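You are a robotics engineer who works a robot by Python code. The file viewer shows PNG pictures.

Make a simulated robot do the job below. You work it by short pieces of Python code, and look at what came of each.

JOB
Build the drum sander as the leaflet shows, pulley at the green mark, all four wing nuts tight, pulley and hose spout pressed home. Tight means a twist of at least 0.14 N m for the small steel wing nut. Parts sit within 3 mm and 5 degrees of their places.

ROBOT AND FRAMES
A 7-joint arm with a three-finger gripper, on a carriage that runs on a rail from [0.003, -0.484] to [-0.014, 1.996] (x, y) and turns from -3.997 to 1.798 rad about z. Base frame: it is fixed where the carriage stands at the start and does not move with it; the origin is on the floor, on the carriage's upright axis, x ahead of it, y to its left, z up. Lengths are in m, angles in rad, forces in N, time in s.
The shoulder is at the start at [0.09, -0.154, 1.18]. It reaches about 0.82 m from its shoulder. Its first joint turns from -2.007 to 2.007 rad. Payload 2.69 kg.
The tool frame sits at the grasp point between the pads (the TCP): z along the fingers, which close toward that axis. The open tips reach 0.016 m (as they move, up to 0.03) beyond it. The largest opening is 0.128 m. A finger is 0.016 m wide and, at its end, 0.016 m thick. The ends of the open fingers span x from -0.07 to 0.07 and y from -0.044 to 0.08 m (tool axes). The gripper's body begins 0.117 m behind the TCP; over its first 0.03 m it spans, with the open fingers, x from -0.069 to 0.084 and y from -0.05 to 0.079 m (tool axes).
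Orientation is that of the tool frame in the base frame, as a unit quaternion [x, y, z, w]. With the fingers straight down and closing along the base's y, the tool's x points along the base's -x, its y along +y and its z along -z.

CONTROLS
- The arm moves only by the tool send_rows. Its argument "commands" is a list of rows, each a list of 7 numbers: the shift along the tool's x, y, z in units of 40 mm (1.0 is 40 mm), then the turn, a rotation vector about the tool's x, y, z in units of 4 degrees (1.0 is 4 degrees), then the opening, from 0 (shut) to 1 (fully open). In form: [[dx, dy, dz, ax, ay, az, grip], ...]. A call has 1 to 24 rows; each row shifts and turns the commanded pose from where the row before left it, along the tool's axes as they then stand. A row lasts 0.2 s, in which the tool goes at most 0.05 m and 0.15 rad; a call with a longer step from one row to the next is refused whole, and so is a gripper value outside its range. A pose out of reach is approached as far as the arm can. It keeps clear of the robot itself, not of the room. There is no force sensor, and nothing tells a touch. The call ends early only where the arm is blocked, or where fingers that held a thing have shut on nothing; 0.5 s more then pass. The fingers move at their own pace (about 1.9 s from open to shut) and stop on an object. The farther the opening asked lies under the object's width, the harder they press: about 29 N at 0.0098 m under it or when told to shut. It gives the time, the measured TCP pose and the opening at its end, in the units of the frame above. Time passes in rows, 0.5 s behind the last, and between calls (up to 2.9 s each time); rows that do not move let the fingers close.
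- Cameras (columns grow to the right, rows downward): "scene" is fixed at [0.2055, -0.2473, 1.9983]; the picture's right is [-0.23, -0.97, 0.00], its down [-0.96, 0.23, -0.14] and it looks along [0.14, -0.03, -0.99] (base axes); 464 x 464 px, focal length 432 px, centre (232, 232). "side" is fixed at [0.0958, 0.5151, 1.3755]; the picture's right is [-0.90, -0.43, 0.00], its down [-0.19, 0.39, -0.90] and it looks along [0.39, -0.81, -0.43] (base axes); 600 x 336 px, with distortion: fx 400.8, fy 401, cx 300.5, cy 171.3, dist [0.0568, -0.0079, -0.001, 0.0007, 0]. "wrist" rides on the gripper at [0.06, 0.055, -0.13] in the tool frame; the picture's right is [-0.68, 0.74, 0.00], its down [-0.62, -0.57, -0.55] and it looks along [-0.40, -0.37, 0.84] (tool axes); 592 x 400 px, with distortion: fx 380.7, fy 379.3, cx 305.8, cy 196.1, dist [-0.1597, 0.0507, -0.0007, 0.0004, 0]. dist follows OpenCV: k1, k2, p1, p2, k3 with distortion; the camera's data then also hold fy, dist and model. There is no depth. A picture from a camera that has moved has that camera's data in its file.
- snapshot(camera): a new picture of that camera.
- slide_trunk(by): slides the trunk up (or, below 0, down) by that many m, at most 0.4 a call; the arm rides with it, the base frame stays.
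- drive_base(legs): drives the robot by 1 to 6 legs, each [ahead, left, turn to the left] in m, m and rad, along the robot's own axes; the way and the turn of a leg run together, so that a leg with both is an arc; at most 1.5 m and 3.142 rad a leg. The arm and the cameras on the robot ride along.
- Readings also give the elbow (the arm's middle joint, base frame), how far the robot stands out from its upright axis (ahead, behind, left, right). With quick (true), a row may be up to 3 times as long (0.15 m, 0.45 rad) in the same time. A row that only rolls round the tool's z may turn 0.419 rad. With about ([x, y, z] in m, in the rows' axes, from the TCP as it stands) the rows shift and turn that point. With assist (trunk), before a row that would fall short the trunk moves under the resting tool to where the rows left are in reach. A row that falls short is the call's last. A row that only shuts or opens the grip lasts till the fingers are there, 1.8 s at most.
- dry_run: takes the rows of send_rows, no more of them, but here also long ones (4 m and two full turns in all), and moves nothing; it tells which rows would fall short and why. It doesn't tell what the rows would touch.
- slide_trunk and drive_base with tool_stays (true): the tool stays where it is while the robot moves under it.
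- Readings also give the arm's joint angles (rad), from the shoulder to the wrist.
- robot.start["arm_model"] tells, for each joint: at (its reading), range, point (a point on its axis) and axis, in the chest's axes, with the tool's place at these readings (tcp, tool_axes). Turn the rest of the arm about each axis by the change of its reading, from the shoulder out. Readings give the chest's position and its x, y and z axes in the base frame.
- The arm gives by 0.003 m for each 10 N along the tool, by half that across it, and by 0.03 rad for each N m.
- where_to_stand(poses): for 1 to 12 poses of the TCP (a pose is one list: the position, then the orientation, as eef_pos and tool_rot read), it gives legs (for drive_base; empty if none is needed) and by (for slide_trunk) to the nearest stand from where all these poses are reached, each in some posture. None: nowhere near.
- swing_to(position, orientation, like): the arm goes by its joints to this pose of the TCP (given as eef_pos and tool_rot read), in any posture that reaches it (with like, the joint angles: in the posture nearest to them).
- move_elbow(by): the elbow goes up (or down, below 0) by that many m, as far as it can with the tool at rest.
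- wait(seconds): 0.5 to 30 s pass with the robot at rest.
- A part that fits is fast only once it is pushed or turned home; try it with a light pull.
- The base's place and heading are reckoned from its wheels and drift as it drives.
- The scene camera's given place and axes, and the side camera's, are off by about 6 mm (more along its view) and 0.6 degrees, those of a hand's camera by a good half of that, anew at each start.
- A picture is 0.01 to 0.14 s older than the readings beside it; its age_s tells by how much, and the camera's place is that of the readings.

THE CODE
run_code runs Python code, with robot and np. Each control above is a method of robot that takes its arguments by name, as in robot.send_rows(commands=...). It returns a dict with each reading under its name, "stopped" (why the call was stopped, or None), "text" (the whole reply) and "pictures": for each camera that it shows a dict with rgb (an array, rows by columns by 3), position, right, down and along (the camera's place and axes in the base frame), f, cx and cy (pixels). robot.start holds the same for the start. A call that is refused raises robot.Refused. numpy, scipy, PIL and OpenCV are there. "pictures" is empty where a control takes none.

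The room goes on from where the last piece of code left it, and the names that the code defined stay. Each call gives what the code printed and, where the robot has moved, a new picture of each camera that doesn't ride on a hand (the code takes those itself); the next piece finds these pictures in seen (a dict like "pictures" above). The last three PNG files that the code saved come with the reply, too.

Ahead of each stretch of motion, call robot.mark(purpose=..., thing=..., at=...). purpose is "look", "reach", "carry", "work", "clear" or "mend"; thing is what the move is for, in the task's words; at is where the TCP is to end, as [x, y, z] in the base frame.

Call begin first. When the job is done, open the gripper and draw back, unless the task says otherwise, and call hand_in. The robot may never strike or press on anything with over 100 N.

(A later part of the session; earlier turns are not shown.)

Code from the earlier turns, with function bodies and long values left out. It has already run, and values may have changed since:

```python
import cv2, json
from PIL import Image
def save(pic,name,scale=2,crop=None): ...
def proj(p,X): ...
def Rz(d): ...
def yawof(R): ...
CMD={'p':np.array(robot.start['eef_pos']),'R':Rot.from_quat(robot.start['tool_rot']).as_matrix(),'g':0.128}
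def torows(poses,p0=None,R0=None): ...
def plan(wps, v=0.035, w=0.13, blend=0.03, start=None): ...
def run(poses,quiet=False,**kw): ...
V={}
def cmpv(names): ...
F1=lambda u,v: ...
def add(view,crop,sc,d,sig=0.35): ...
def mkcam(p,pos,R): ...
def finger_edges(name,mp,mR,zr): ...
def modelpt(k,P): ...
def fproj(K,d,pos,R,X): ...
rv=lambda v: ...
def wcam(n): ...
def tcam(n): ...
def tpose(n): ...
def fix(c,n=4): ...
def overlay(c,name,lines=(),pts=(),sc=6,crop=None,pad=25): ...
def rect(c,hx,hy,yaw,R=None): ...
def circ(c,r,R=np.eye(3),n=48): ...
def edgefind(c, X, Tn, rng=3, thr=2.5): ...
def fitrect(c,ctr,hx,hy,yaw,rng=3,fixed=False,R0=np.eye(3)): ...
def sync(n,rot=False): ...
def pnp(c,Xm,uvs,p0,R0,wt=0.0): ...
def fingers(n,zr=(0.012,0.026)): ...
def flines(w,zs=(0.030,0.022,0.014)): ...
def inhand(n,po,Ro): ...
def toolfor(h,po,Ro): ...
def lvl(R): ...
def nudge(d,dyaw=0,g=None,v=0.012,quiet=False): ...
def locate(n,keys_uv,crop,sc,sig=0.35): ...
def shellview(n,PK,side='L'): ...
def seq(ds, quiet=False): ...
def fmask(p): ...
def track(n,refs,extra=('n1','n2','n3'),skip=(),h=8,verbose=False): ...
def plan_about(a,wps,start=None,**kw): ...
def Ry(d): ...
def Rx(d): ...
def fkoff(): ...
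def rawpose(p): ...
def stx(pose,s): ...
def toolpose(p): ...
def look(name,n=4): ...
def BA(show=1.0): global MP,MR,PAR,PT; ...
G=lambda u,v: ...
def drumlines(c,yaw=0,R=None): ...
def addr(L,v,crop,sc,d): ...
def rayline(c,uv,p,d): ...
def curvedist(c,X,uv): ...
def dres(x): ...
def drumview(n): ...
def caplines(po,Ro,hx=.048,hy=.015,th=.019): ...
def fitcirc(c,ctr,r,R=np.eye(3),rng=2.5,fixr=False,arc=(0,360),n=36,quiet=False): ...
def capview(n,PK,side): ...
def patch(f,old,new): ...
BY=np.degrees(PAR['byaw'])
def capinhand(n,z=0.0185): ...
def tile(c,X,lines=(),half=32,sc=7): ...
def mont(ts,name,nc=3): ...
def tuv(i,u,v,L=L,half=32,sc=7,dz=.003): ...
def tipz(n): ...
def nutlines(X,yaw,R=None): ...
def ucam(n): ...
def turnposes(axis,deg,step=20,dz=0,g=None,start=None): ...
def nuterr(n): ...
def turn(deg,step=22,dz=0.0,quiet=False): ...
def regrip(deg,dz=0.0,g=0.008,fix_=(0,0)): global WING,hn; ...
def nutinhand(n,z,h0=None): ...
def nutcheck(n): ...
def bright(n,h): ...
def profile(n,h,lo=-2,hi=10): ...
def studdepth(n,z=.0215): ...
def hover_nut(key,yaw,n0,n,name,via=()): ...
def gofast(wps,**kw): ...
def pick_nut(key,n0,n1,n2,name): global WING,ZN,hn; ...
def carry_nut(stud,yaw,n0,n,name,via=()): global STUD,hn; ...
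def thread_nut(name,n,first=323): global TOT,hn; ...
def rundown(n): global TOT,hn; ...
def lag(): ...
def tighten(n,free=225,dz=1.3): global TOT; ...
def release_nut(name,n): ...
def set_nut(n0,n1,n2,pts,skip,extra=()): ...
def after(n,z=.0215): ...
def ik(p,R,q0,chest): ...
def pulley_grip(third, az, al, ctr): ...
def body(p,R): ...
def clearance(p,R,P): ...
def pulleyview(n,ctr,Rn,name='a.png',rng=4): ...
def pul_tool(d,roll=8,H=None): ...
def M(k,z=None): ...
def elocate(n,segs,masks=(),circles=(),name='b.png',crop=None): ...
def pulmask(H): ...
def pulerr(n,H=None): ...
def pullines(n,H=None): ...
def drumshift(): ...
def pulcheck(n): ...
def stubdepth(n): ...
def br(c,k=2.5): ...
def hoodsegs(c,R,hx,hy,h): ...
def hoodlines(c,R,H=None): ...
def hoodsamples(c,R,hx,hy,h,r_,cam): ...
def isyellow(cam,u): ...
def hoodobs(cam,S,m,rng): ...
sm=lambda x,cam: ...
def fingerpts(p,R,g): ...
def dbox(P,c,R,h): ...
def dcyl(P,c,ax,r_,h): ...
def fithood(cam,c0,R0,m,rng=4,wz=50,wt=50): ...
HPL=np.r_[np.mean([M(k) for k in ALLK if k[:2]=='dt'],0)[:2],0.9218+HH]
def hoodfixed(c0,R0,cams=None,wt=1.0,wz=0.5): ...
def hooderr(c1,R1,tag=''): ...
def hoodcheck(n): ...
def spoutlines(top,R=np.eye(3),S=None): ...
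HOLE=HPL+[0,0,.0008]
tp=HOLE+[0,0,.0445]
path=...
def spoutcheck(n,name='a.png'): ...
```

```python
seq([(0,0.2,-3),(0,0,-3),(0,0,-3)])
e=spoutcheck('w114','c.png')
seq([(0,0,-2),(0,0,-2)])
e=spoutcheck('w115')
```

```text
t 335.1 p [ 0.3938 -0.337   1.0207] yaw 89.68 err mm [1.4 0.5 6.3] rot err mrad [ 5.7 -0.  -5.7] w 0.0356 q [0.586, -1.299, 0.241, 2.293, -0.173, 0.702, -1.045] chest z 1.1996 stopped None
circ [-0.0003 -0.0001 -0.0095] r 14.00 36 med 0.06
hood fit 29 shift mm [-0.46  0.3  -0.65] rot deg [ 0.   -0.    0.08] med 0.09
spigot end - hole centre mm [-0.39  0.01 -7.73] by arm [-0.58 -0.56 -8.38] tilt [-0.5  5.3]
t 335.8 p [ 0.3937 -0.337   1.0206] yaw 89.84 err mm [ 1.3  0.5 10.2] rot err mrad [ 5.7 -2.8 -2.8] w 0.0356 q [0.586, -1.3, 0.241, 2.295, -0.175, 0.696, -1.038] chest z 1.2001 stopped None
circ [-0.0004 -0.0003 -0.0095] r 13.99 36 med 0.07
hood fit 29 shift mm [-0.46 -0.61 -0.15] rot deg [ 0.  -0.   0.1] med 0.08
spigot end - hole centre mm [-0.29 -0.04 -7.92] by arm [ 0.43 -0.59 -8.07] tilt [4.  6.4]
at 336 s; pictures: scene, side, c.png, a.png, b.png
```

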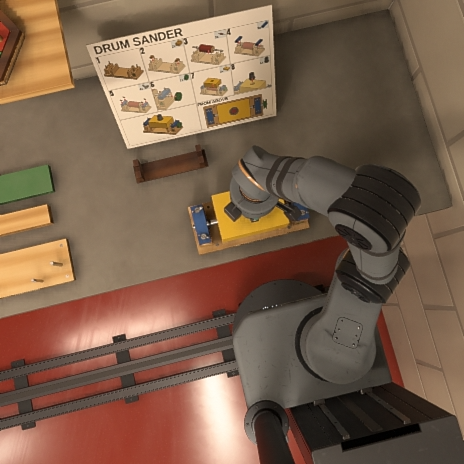

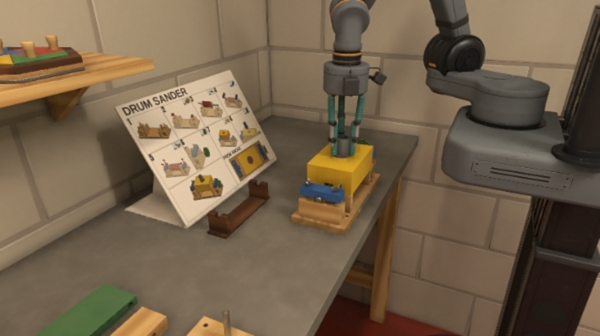

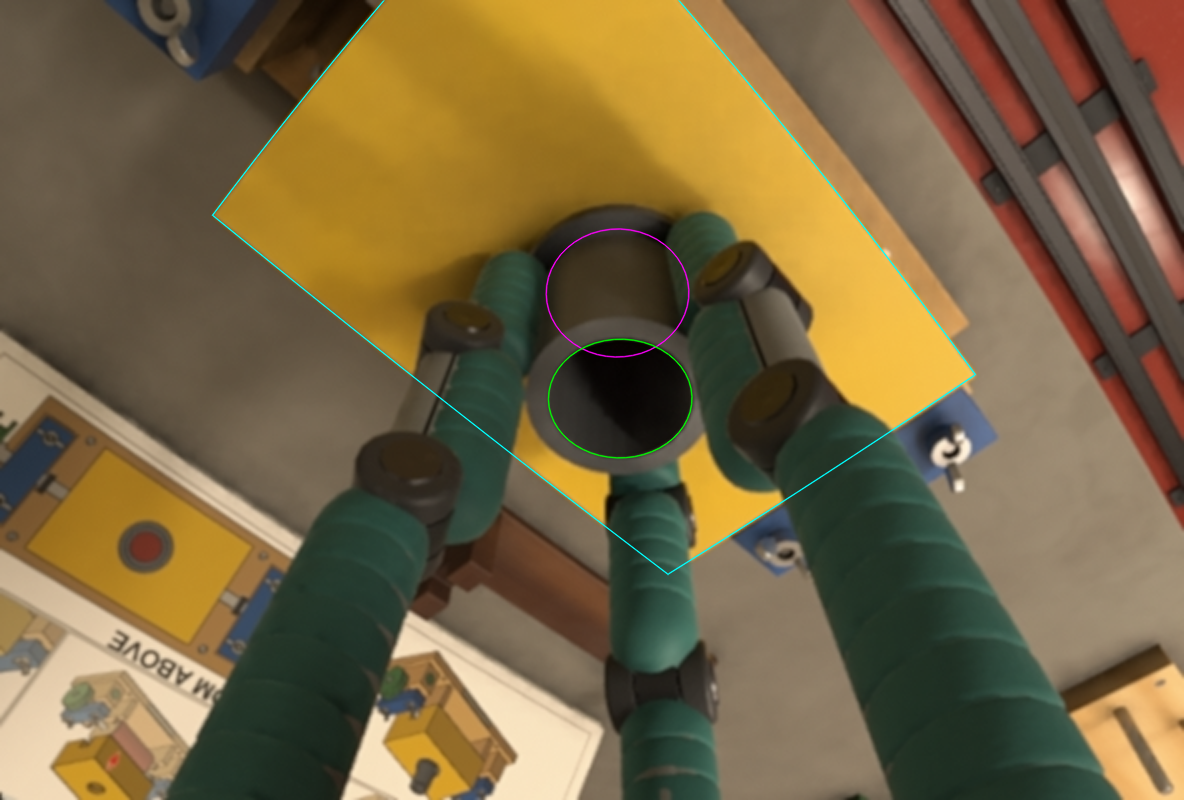

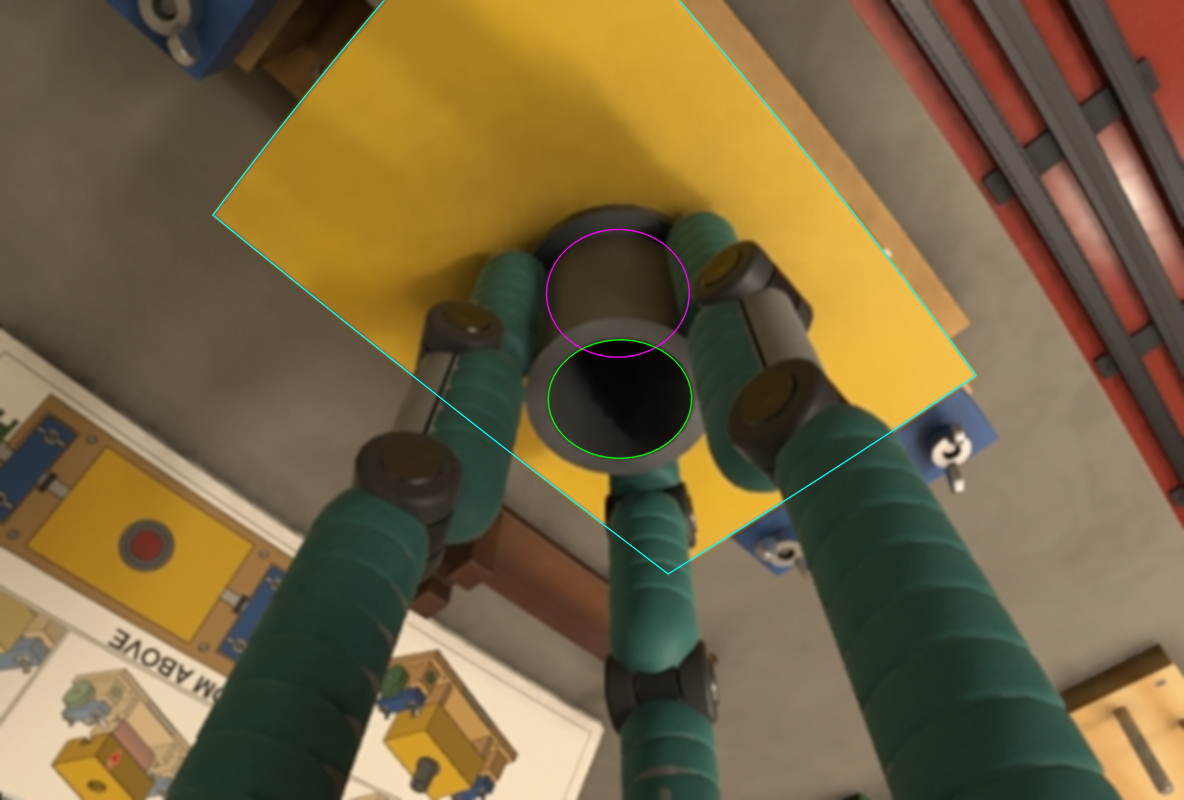

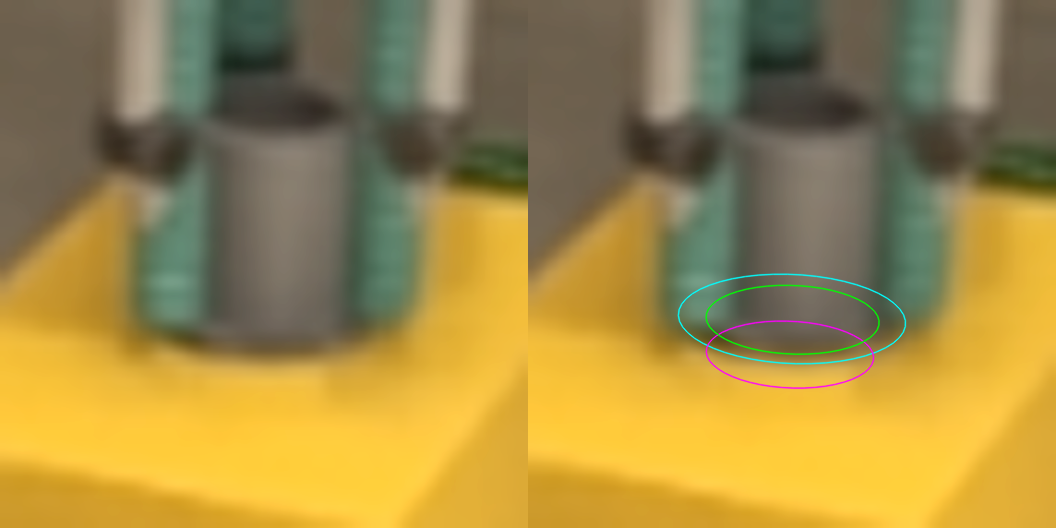

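```python
seq([(0,0,4.5),(0,0,4.5),(0,0,2.7)])
e=spoutcheck('w116')
hooderr(*hoodfixed(HPL+[0,0,.001],Rz(BY+90),wz=.05))
```

```text
t 336.9 p [ 0.3933 -0.3371  1.0227] yaw 89.84 err mm [0.9 0.4 0.6] rot err mrad [ 5.7 -0.  -2.8] w 0.0356 q [0.583, -1.297, 0.227, 2.293, -0.178, 0.719, -1.049] chest z 1.2002 stopped None
circ [-0.0004 -0.0003 -0.0095] r 14.01 36 med 0.07
hood fit 29 shift mm [-0.57  0.09  2.32] rot deg [ 0.  -0.   0.1] med 0.08
spigot end - hole centre mm [-0.32 -0.04 -7.68] by arm [-0.3  -0.72 -5.36] tilt [-1.   5.2]
fixed cams [58, 79] shift [0.46 0.59 2.29] rot deg [-0.15 -0.01 -0.07] bias [-0.15  0.08] med 0.12
 bottom centre - place mm [0.47 0.43 3.29] rot deg [-0.15 -0.01 -0.07]
at 337 s; pictures: scene, side, a.png, b.png
```

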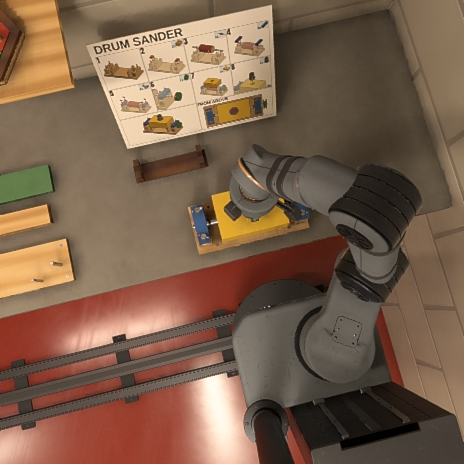

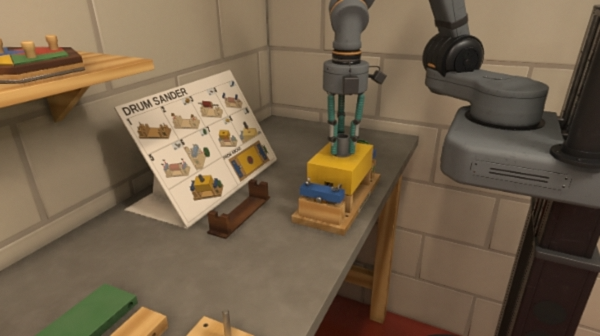

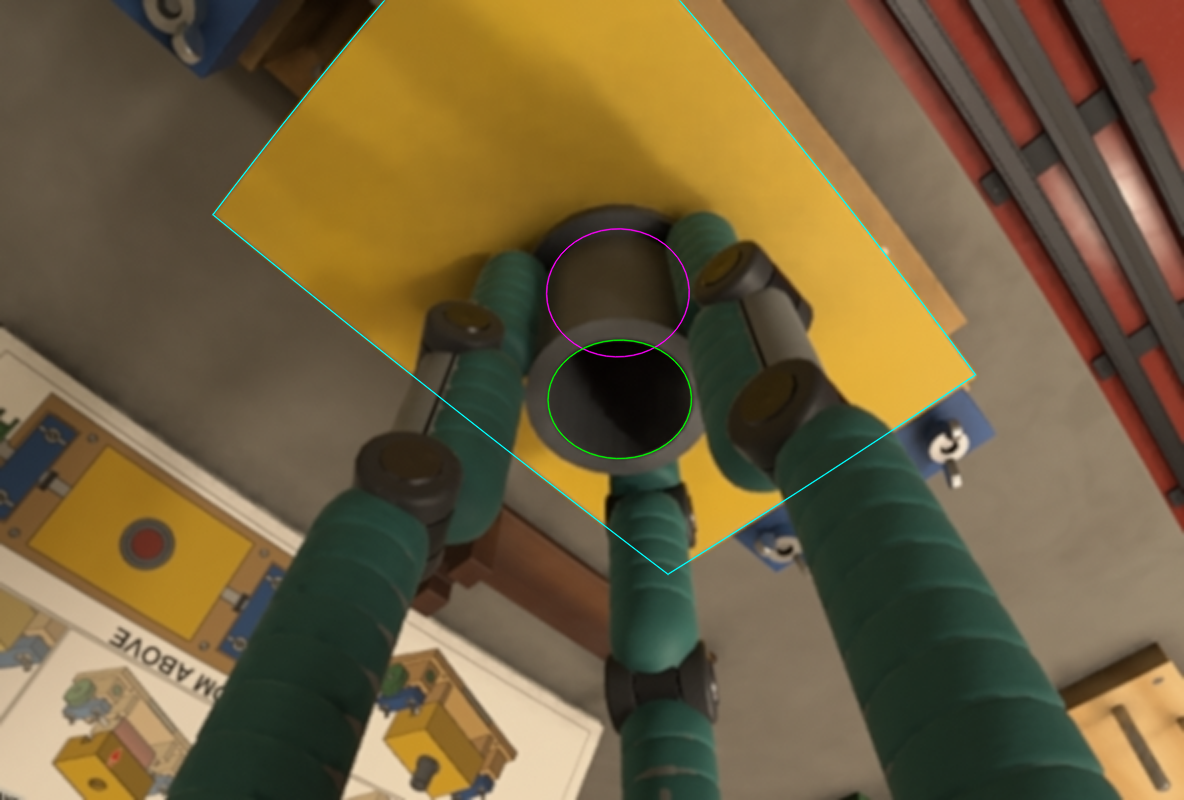

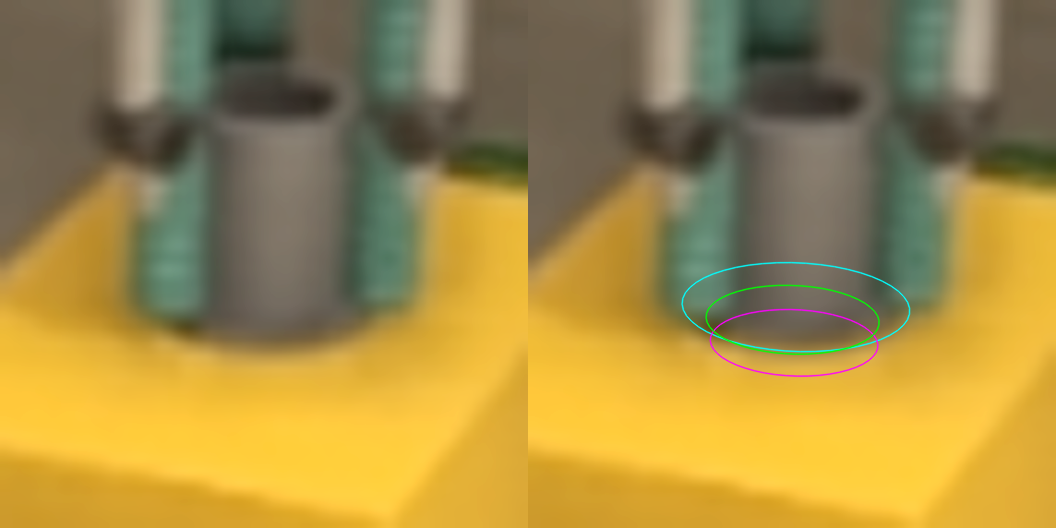

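```python
seq([(0,0,-2.2),(0,0,-2.0)])
end=np.array([0.47,-0.56,1.12])
robot.mark(purpose='clear',thing='hose spout',at=end.tolist())
st=(CMD['p'],CMD['R'],0.060)
path=[st]+plan([(CMD['p']+[0,0,.075],None,0.07),(end,None,0.09)],start=st,blend=.025)
print([round(1000*dcyl(fingerpts(*x_),HOLE+[0,0,.023],np.array([0,0,1.]),.0185,.023)) for x_ in path])
d=robot.dry_run(commands=torows(path)); print(d['text'])
if 'every row is in reach' in d['text']:
    run(path)
    look('w117'); sc=fix('scene',8); sd=fix('side',8)
    hooderr(*hoodfixed(HPL+[0,0,.001],Rz(BY+90),wz=.05))
    print(fitcirc(sc,HOLE+[0,0,.046],.0185,rng=1.5))
    save(sc,'a.png',7,(170,160,340,270)); save(sd,'b.png',7,(275,105,400,235)); save(V['w117'],'c.png',2)
```

```text
t 337.5 p [ 0.3913 -0.336   1.0205] yaw 89.68 err mm [-1.1  1.5  2.6] rot err mrad [ 5.7 -2.8 -5.7] w 0.0356 q [0.585, -1.302, 0.234, 2.302, -0.176, 0.696, -1.035] chest z 1.2004 stopped None
[11, 12, 14, 33, 40, 51, 73, 100, 130, 160, 181, 192]
every row is in reach
t 341.2 p [ 0.4697 -0.5607  1.1218] yaw 90.00 err mm [-0.3 -0.7  1.8] rot err mrad [9.9 1.4 0. ] w 0.0903 q [0.908, -0.859, 0.185, 1.857, -0.354, 1.299, -1.99] chest z 1.2003 stopped None
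fixed cams [79, 82] shift [ 0.    0.46 -0.18] rot deg [-0.17 -0.1  -0.22] bias [-0.26 -0.04] med 0.11
 bottom centre - place mm [0.12 0.28 0.82] rot deg [-0.17 -0.1  -0.22]
circ [ 0.3872 -0.3352  1.0299] r 21.25 20 med 0.72
(array([ 0.3872, -0.3352,  1.0299]), np.float64(0.021253774665867843))
at 341 s; pictures: scene, side, a.png, b.png, c.png
```

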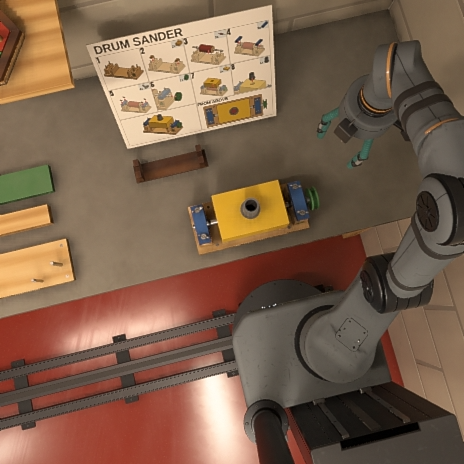

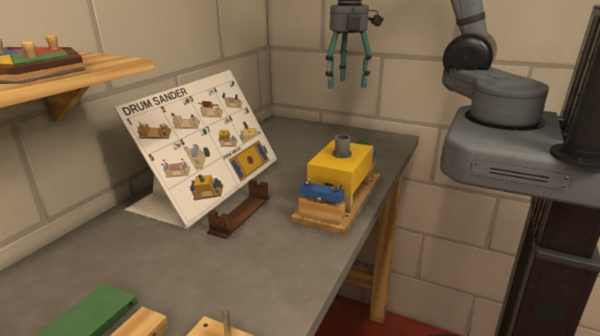

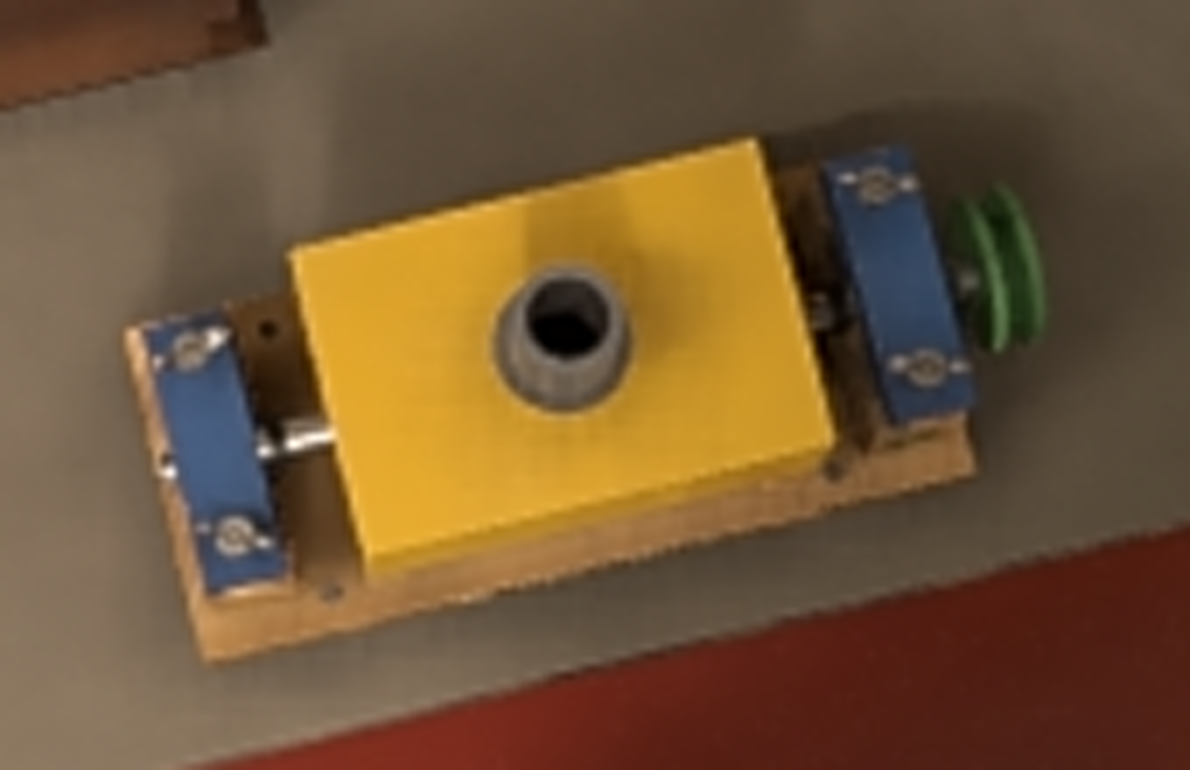

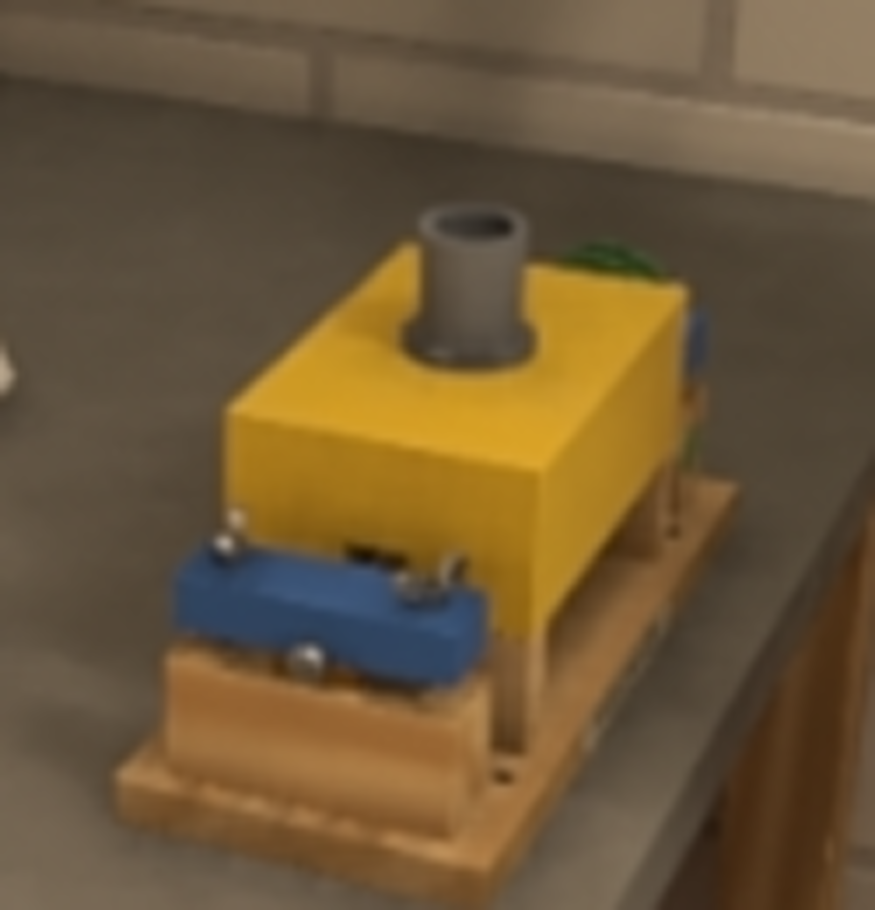

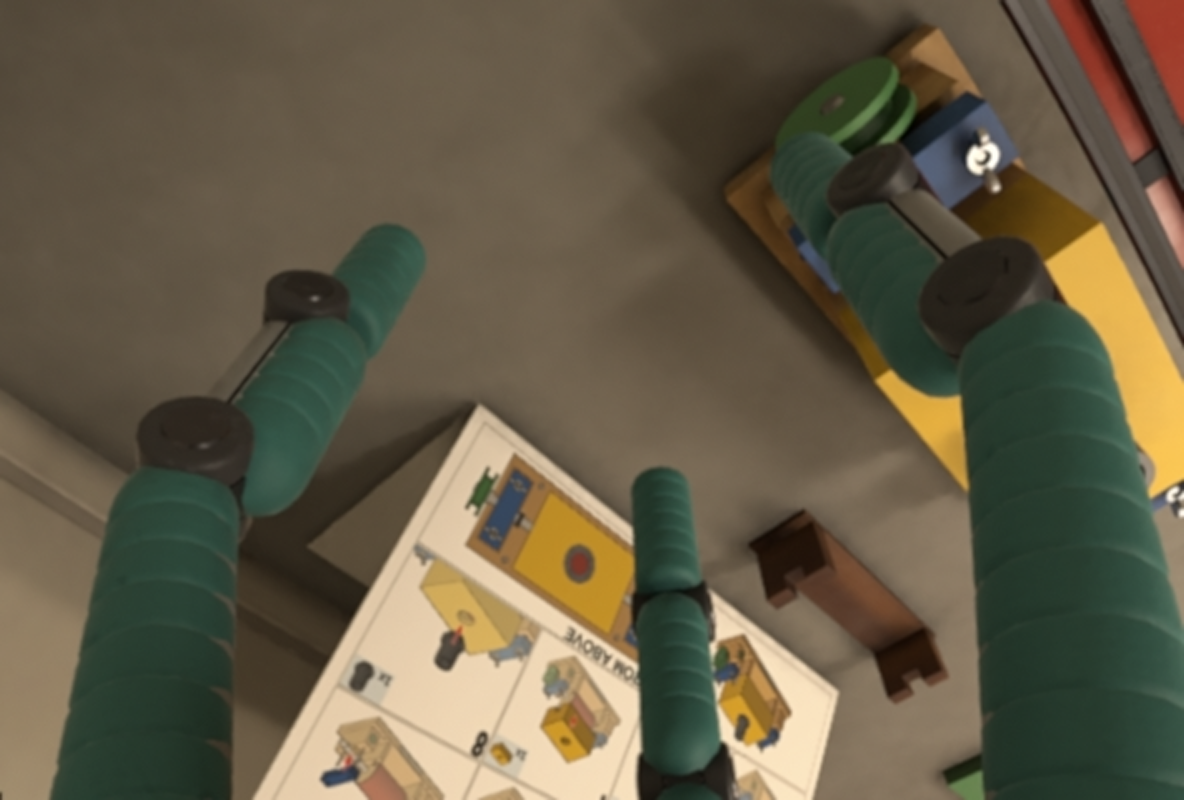

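```python
L=[circ(HOLE+[0,0,.046],.014),circ(HOLE+[0,0,.046],.0185),circ(HOLE,.024)]
mont([tile(sc,HOLE+[0,0,.02],L,half=20,sc=12),tile(sd,HOLE+[0,0,.02],L,half=20,sc=12)],'a.png',2)
s0=robot.start['pictures']
Image.fromarray(np.hstack([s0['scene']['rgb'],sc['rgb']]).astype(np.uint8)).resize((1392,696)).save('b.png')
Image.fromarray(np.vstack([s0['side']['rgb'],sd['rgb']]).astype(np.uint8)).resize((900,1008)).save('c.png')
```

```text
at 341 s; pictures: a.png, b.png, c.png
```

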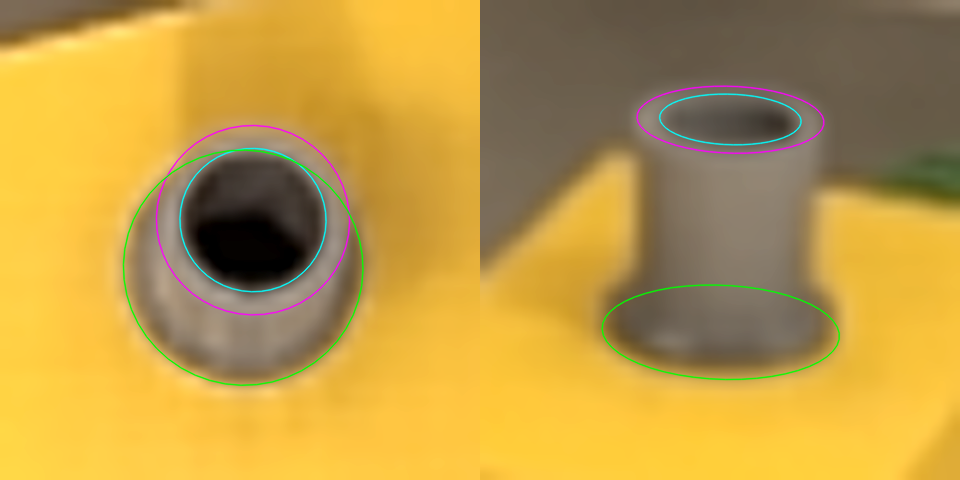

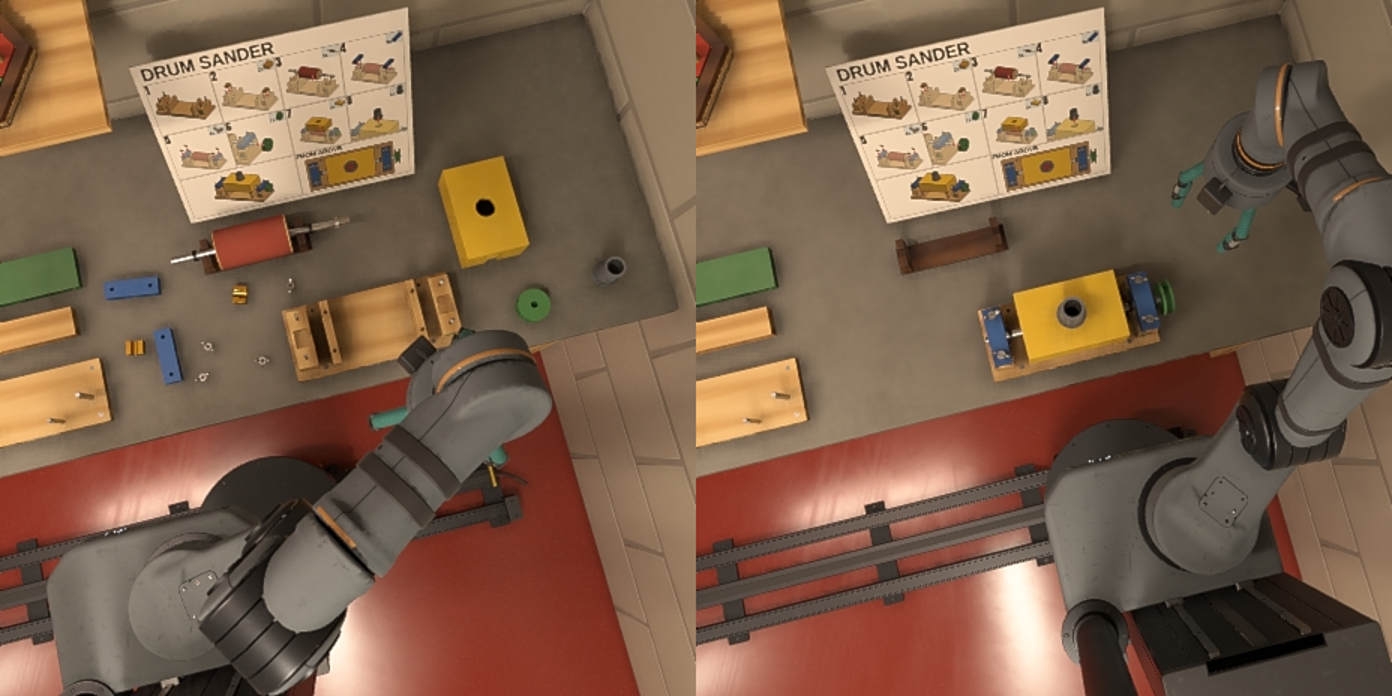

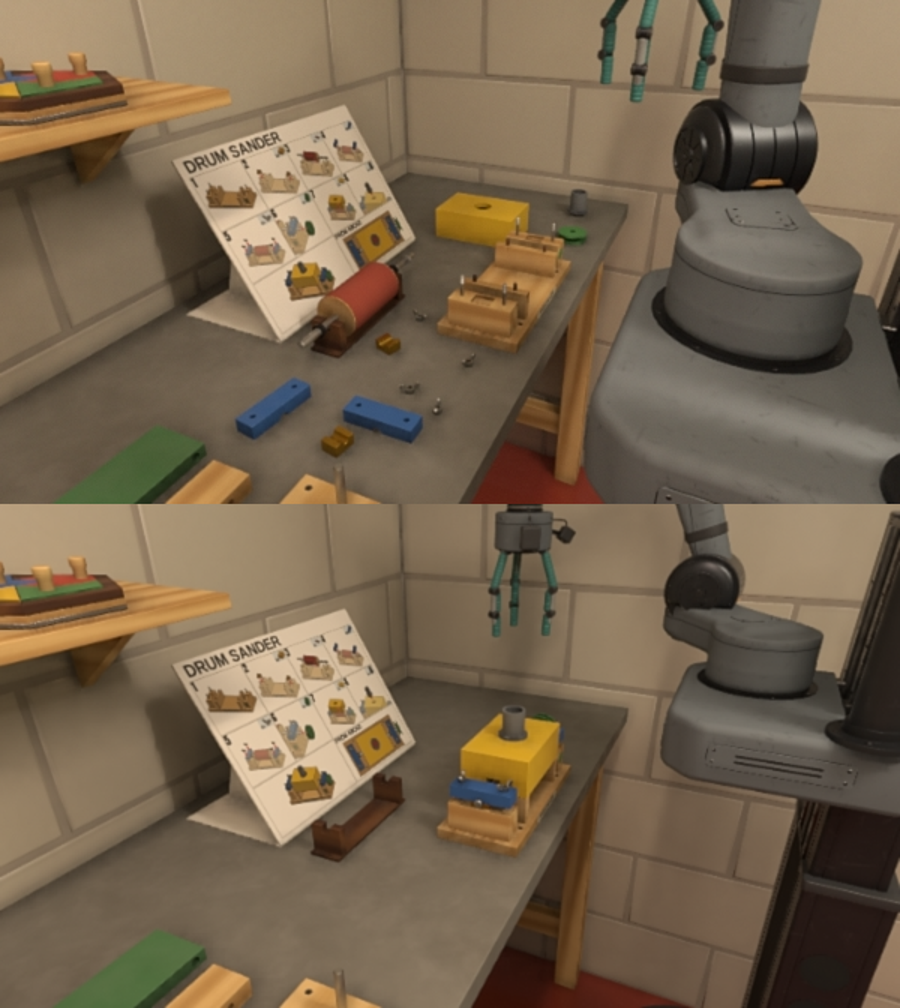

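Request:
hand_in()

```text
Handed in.
```

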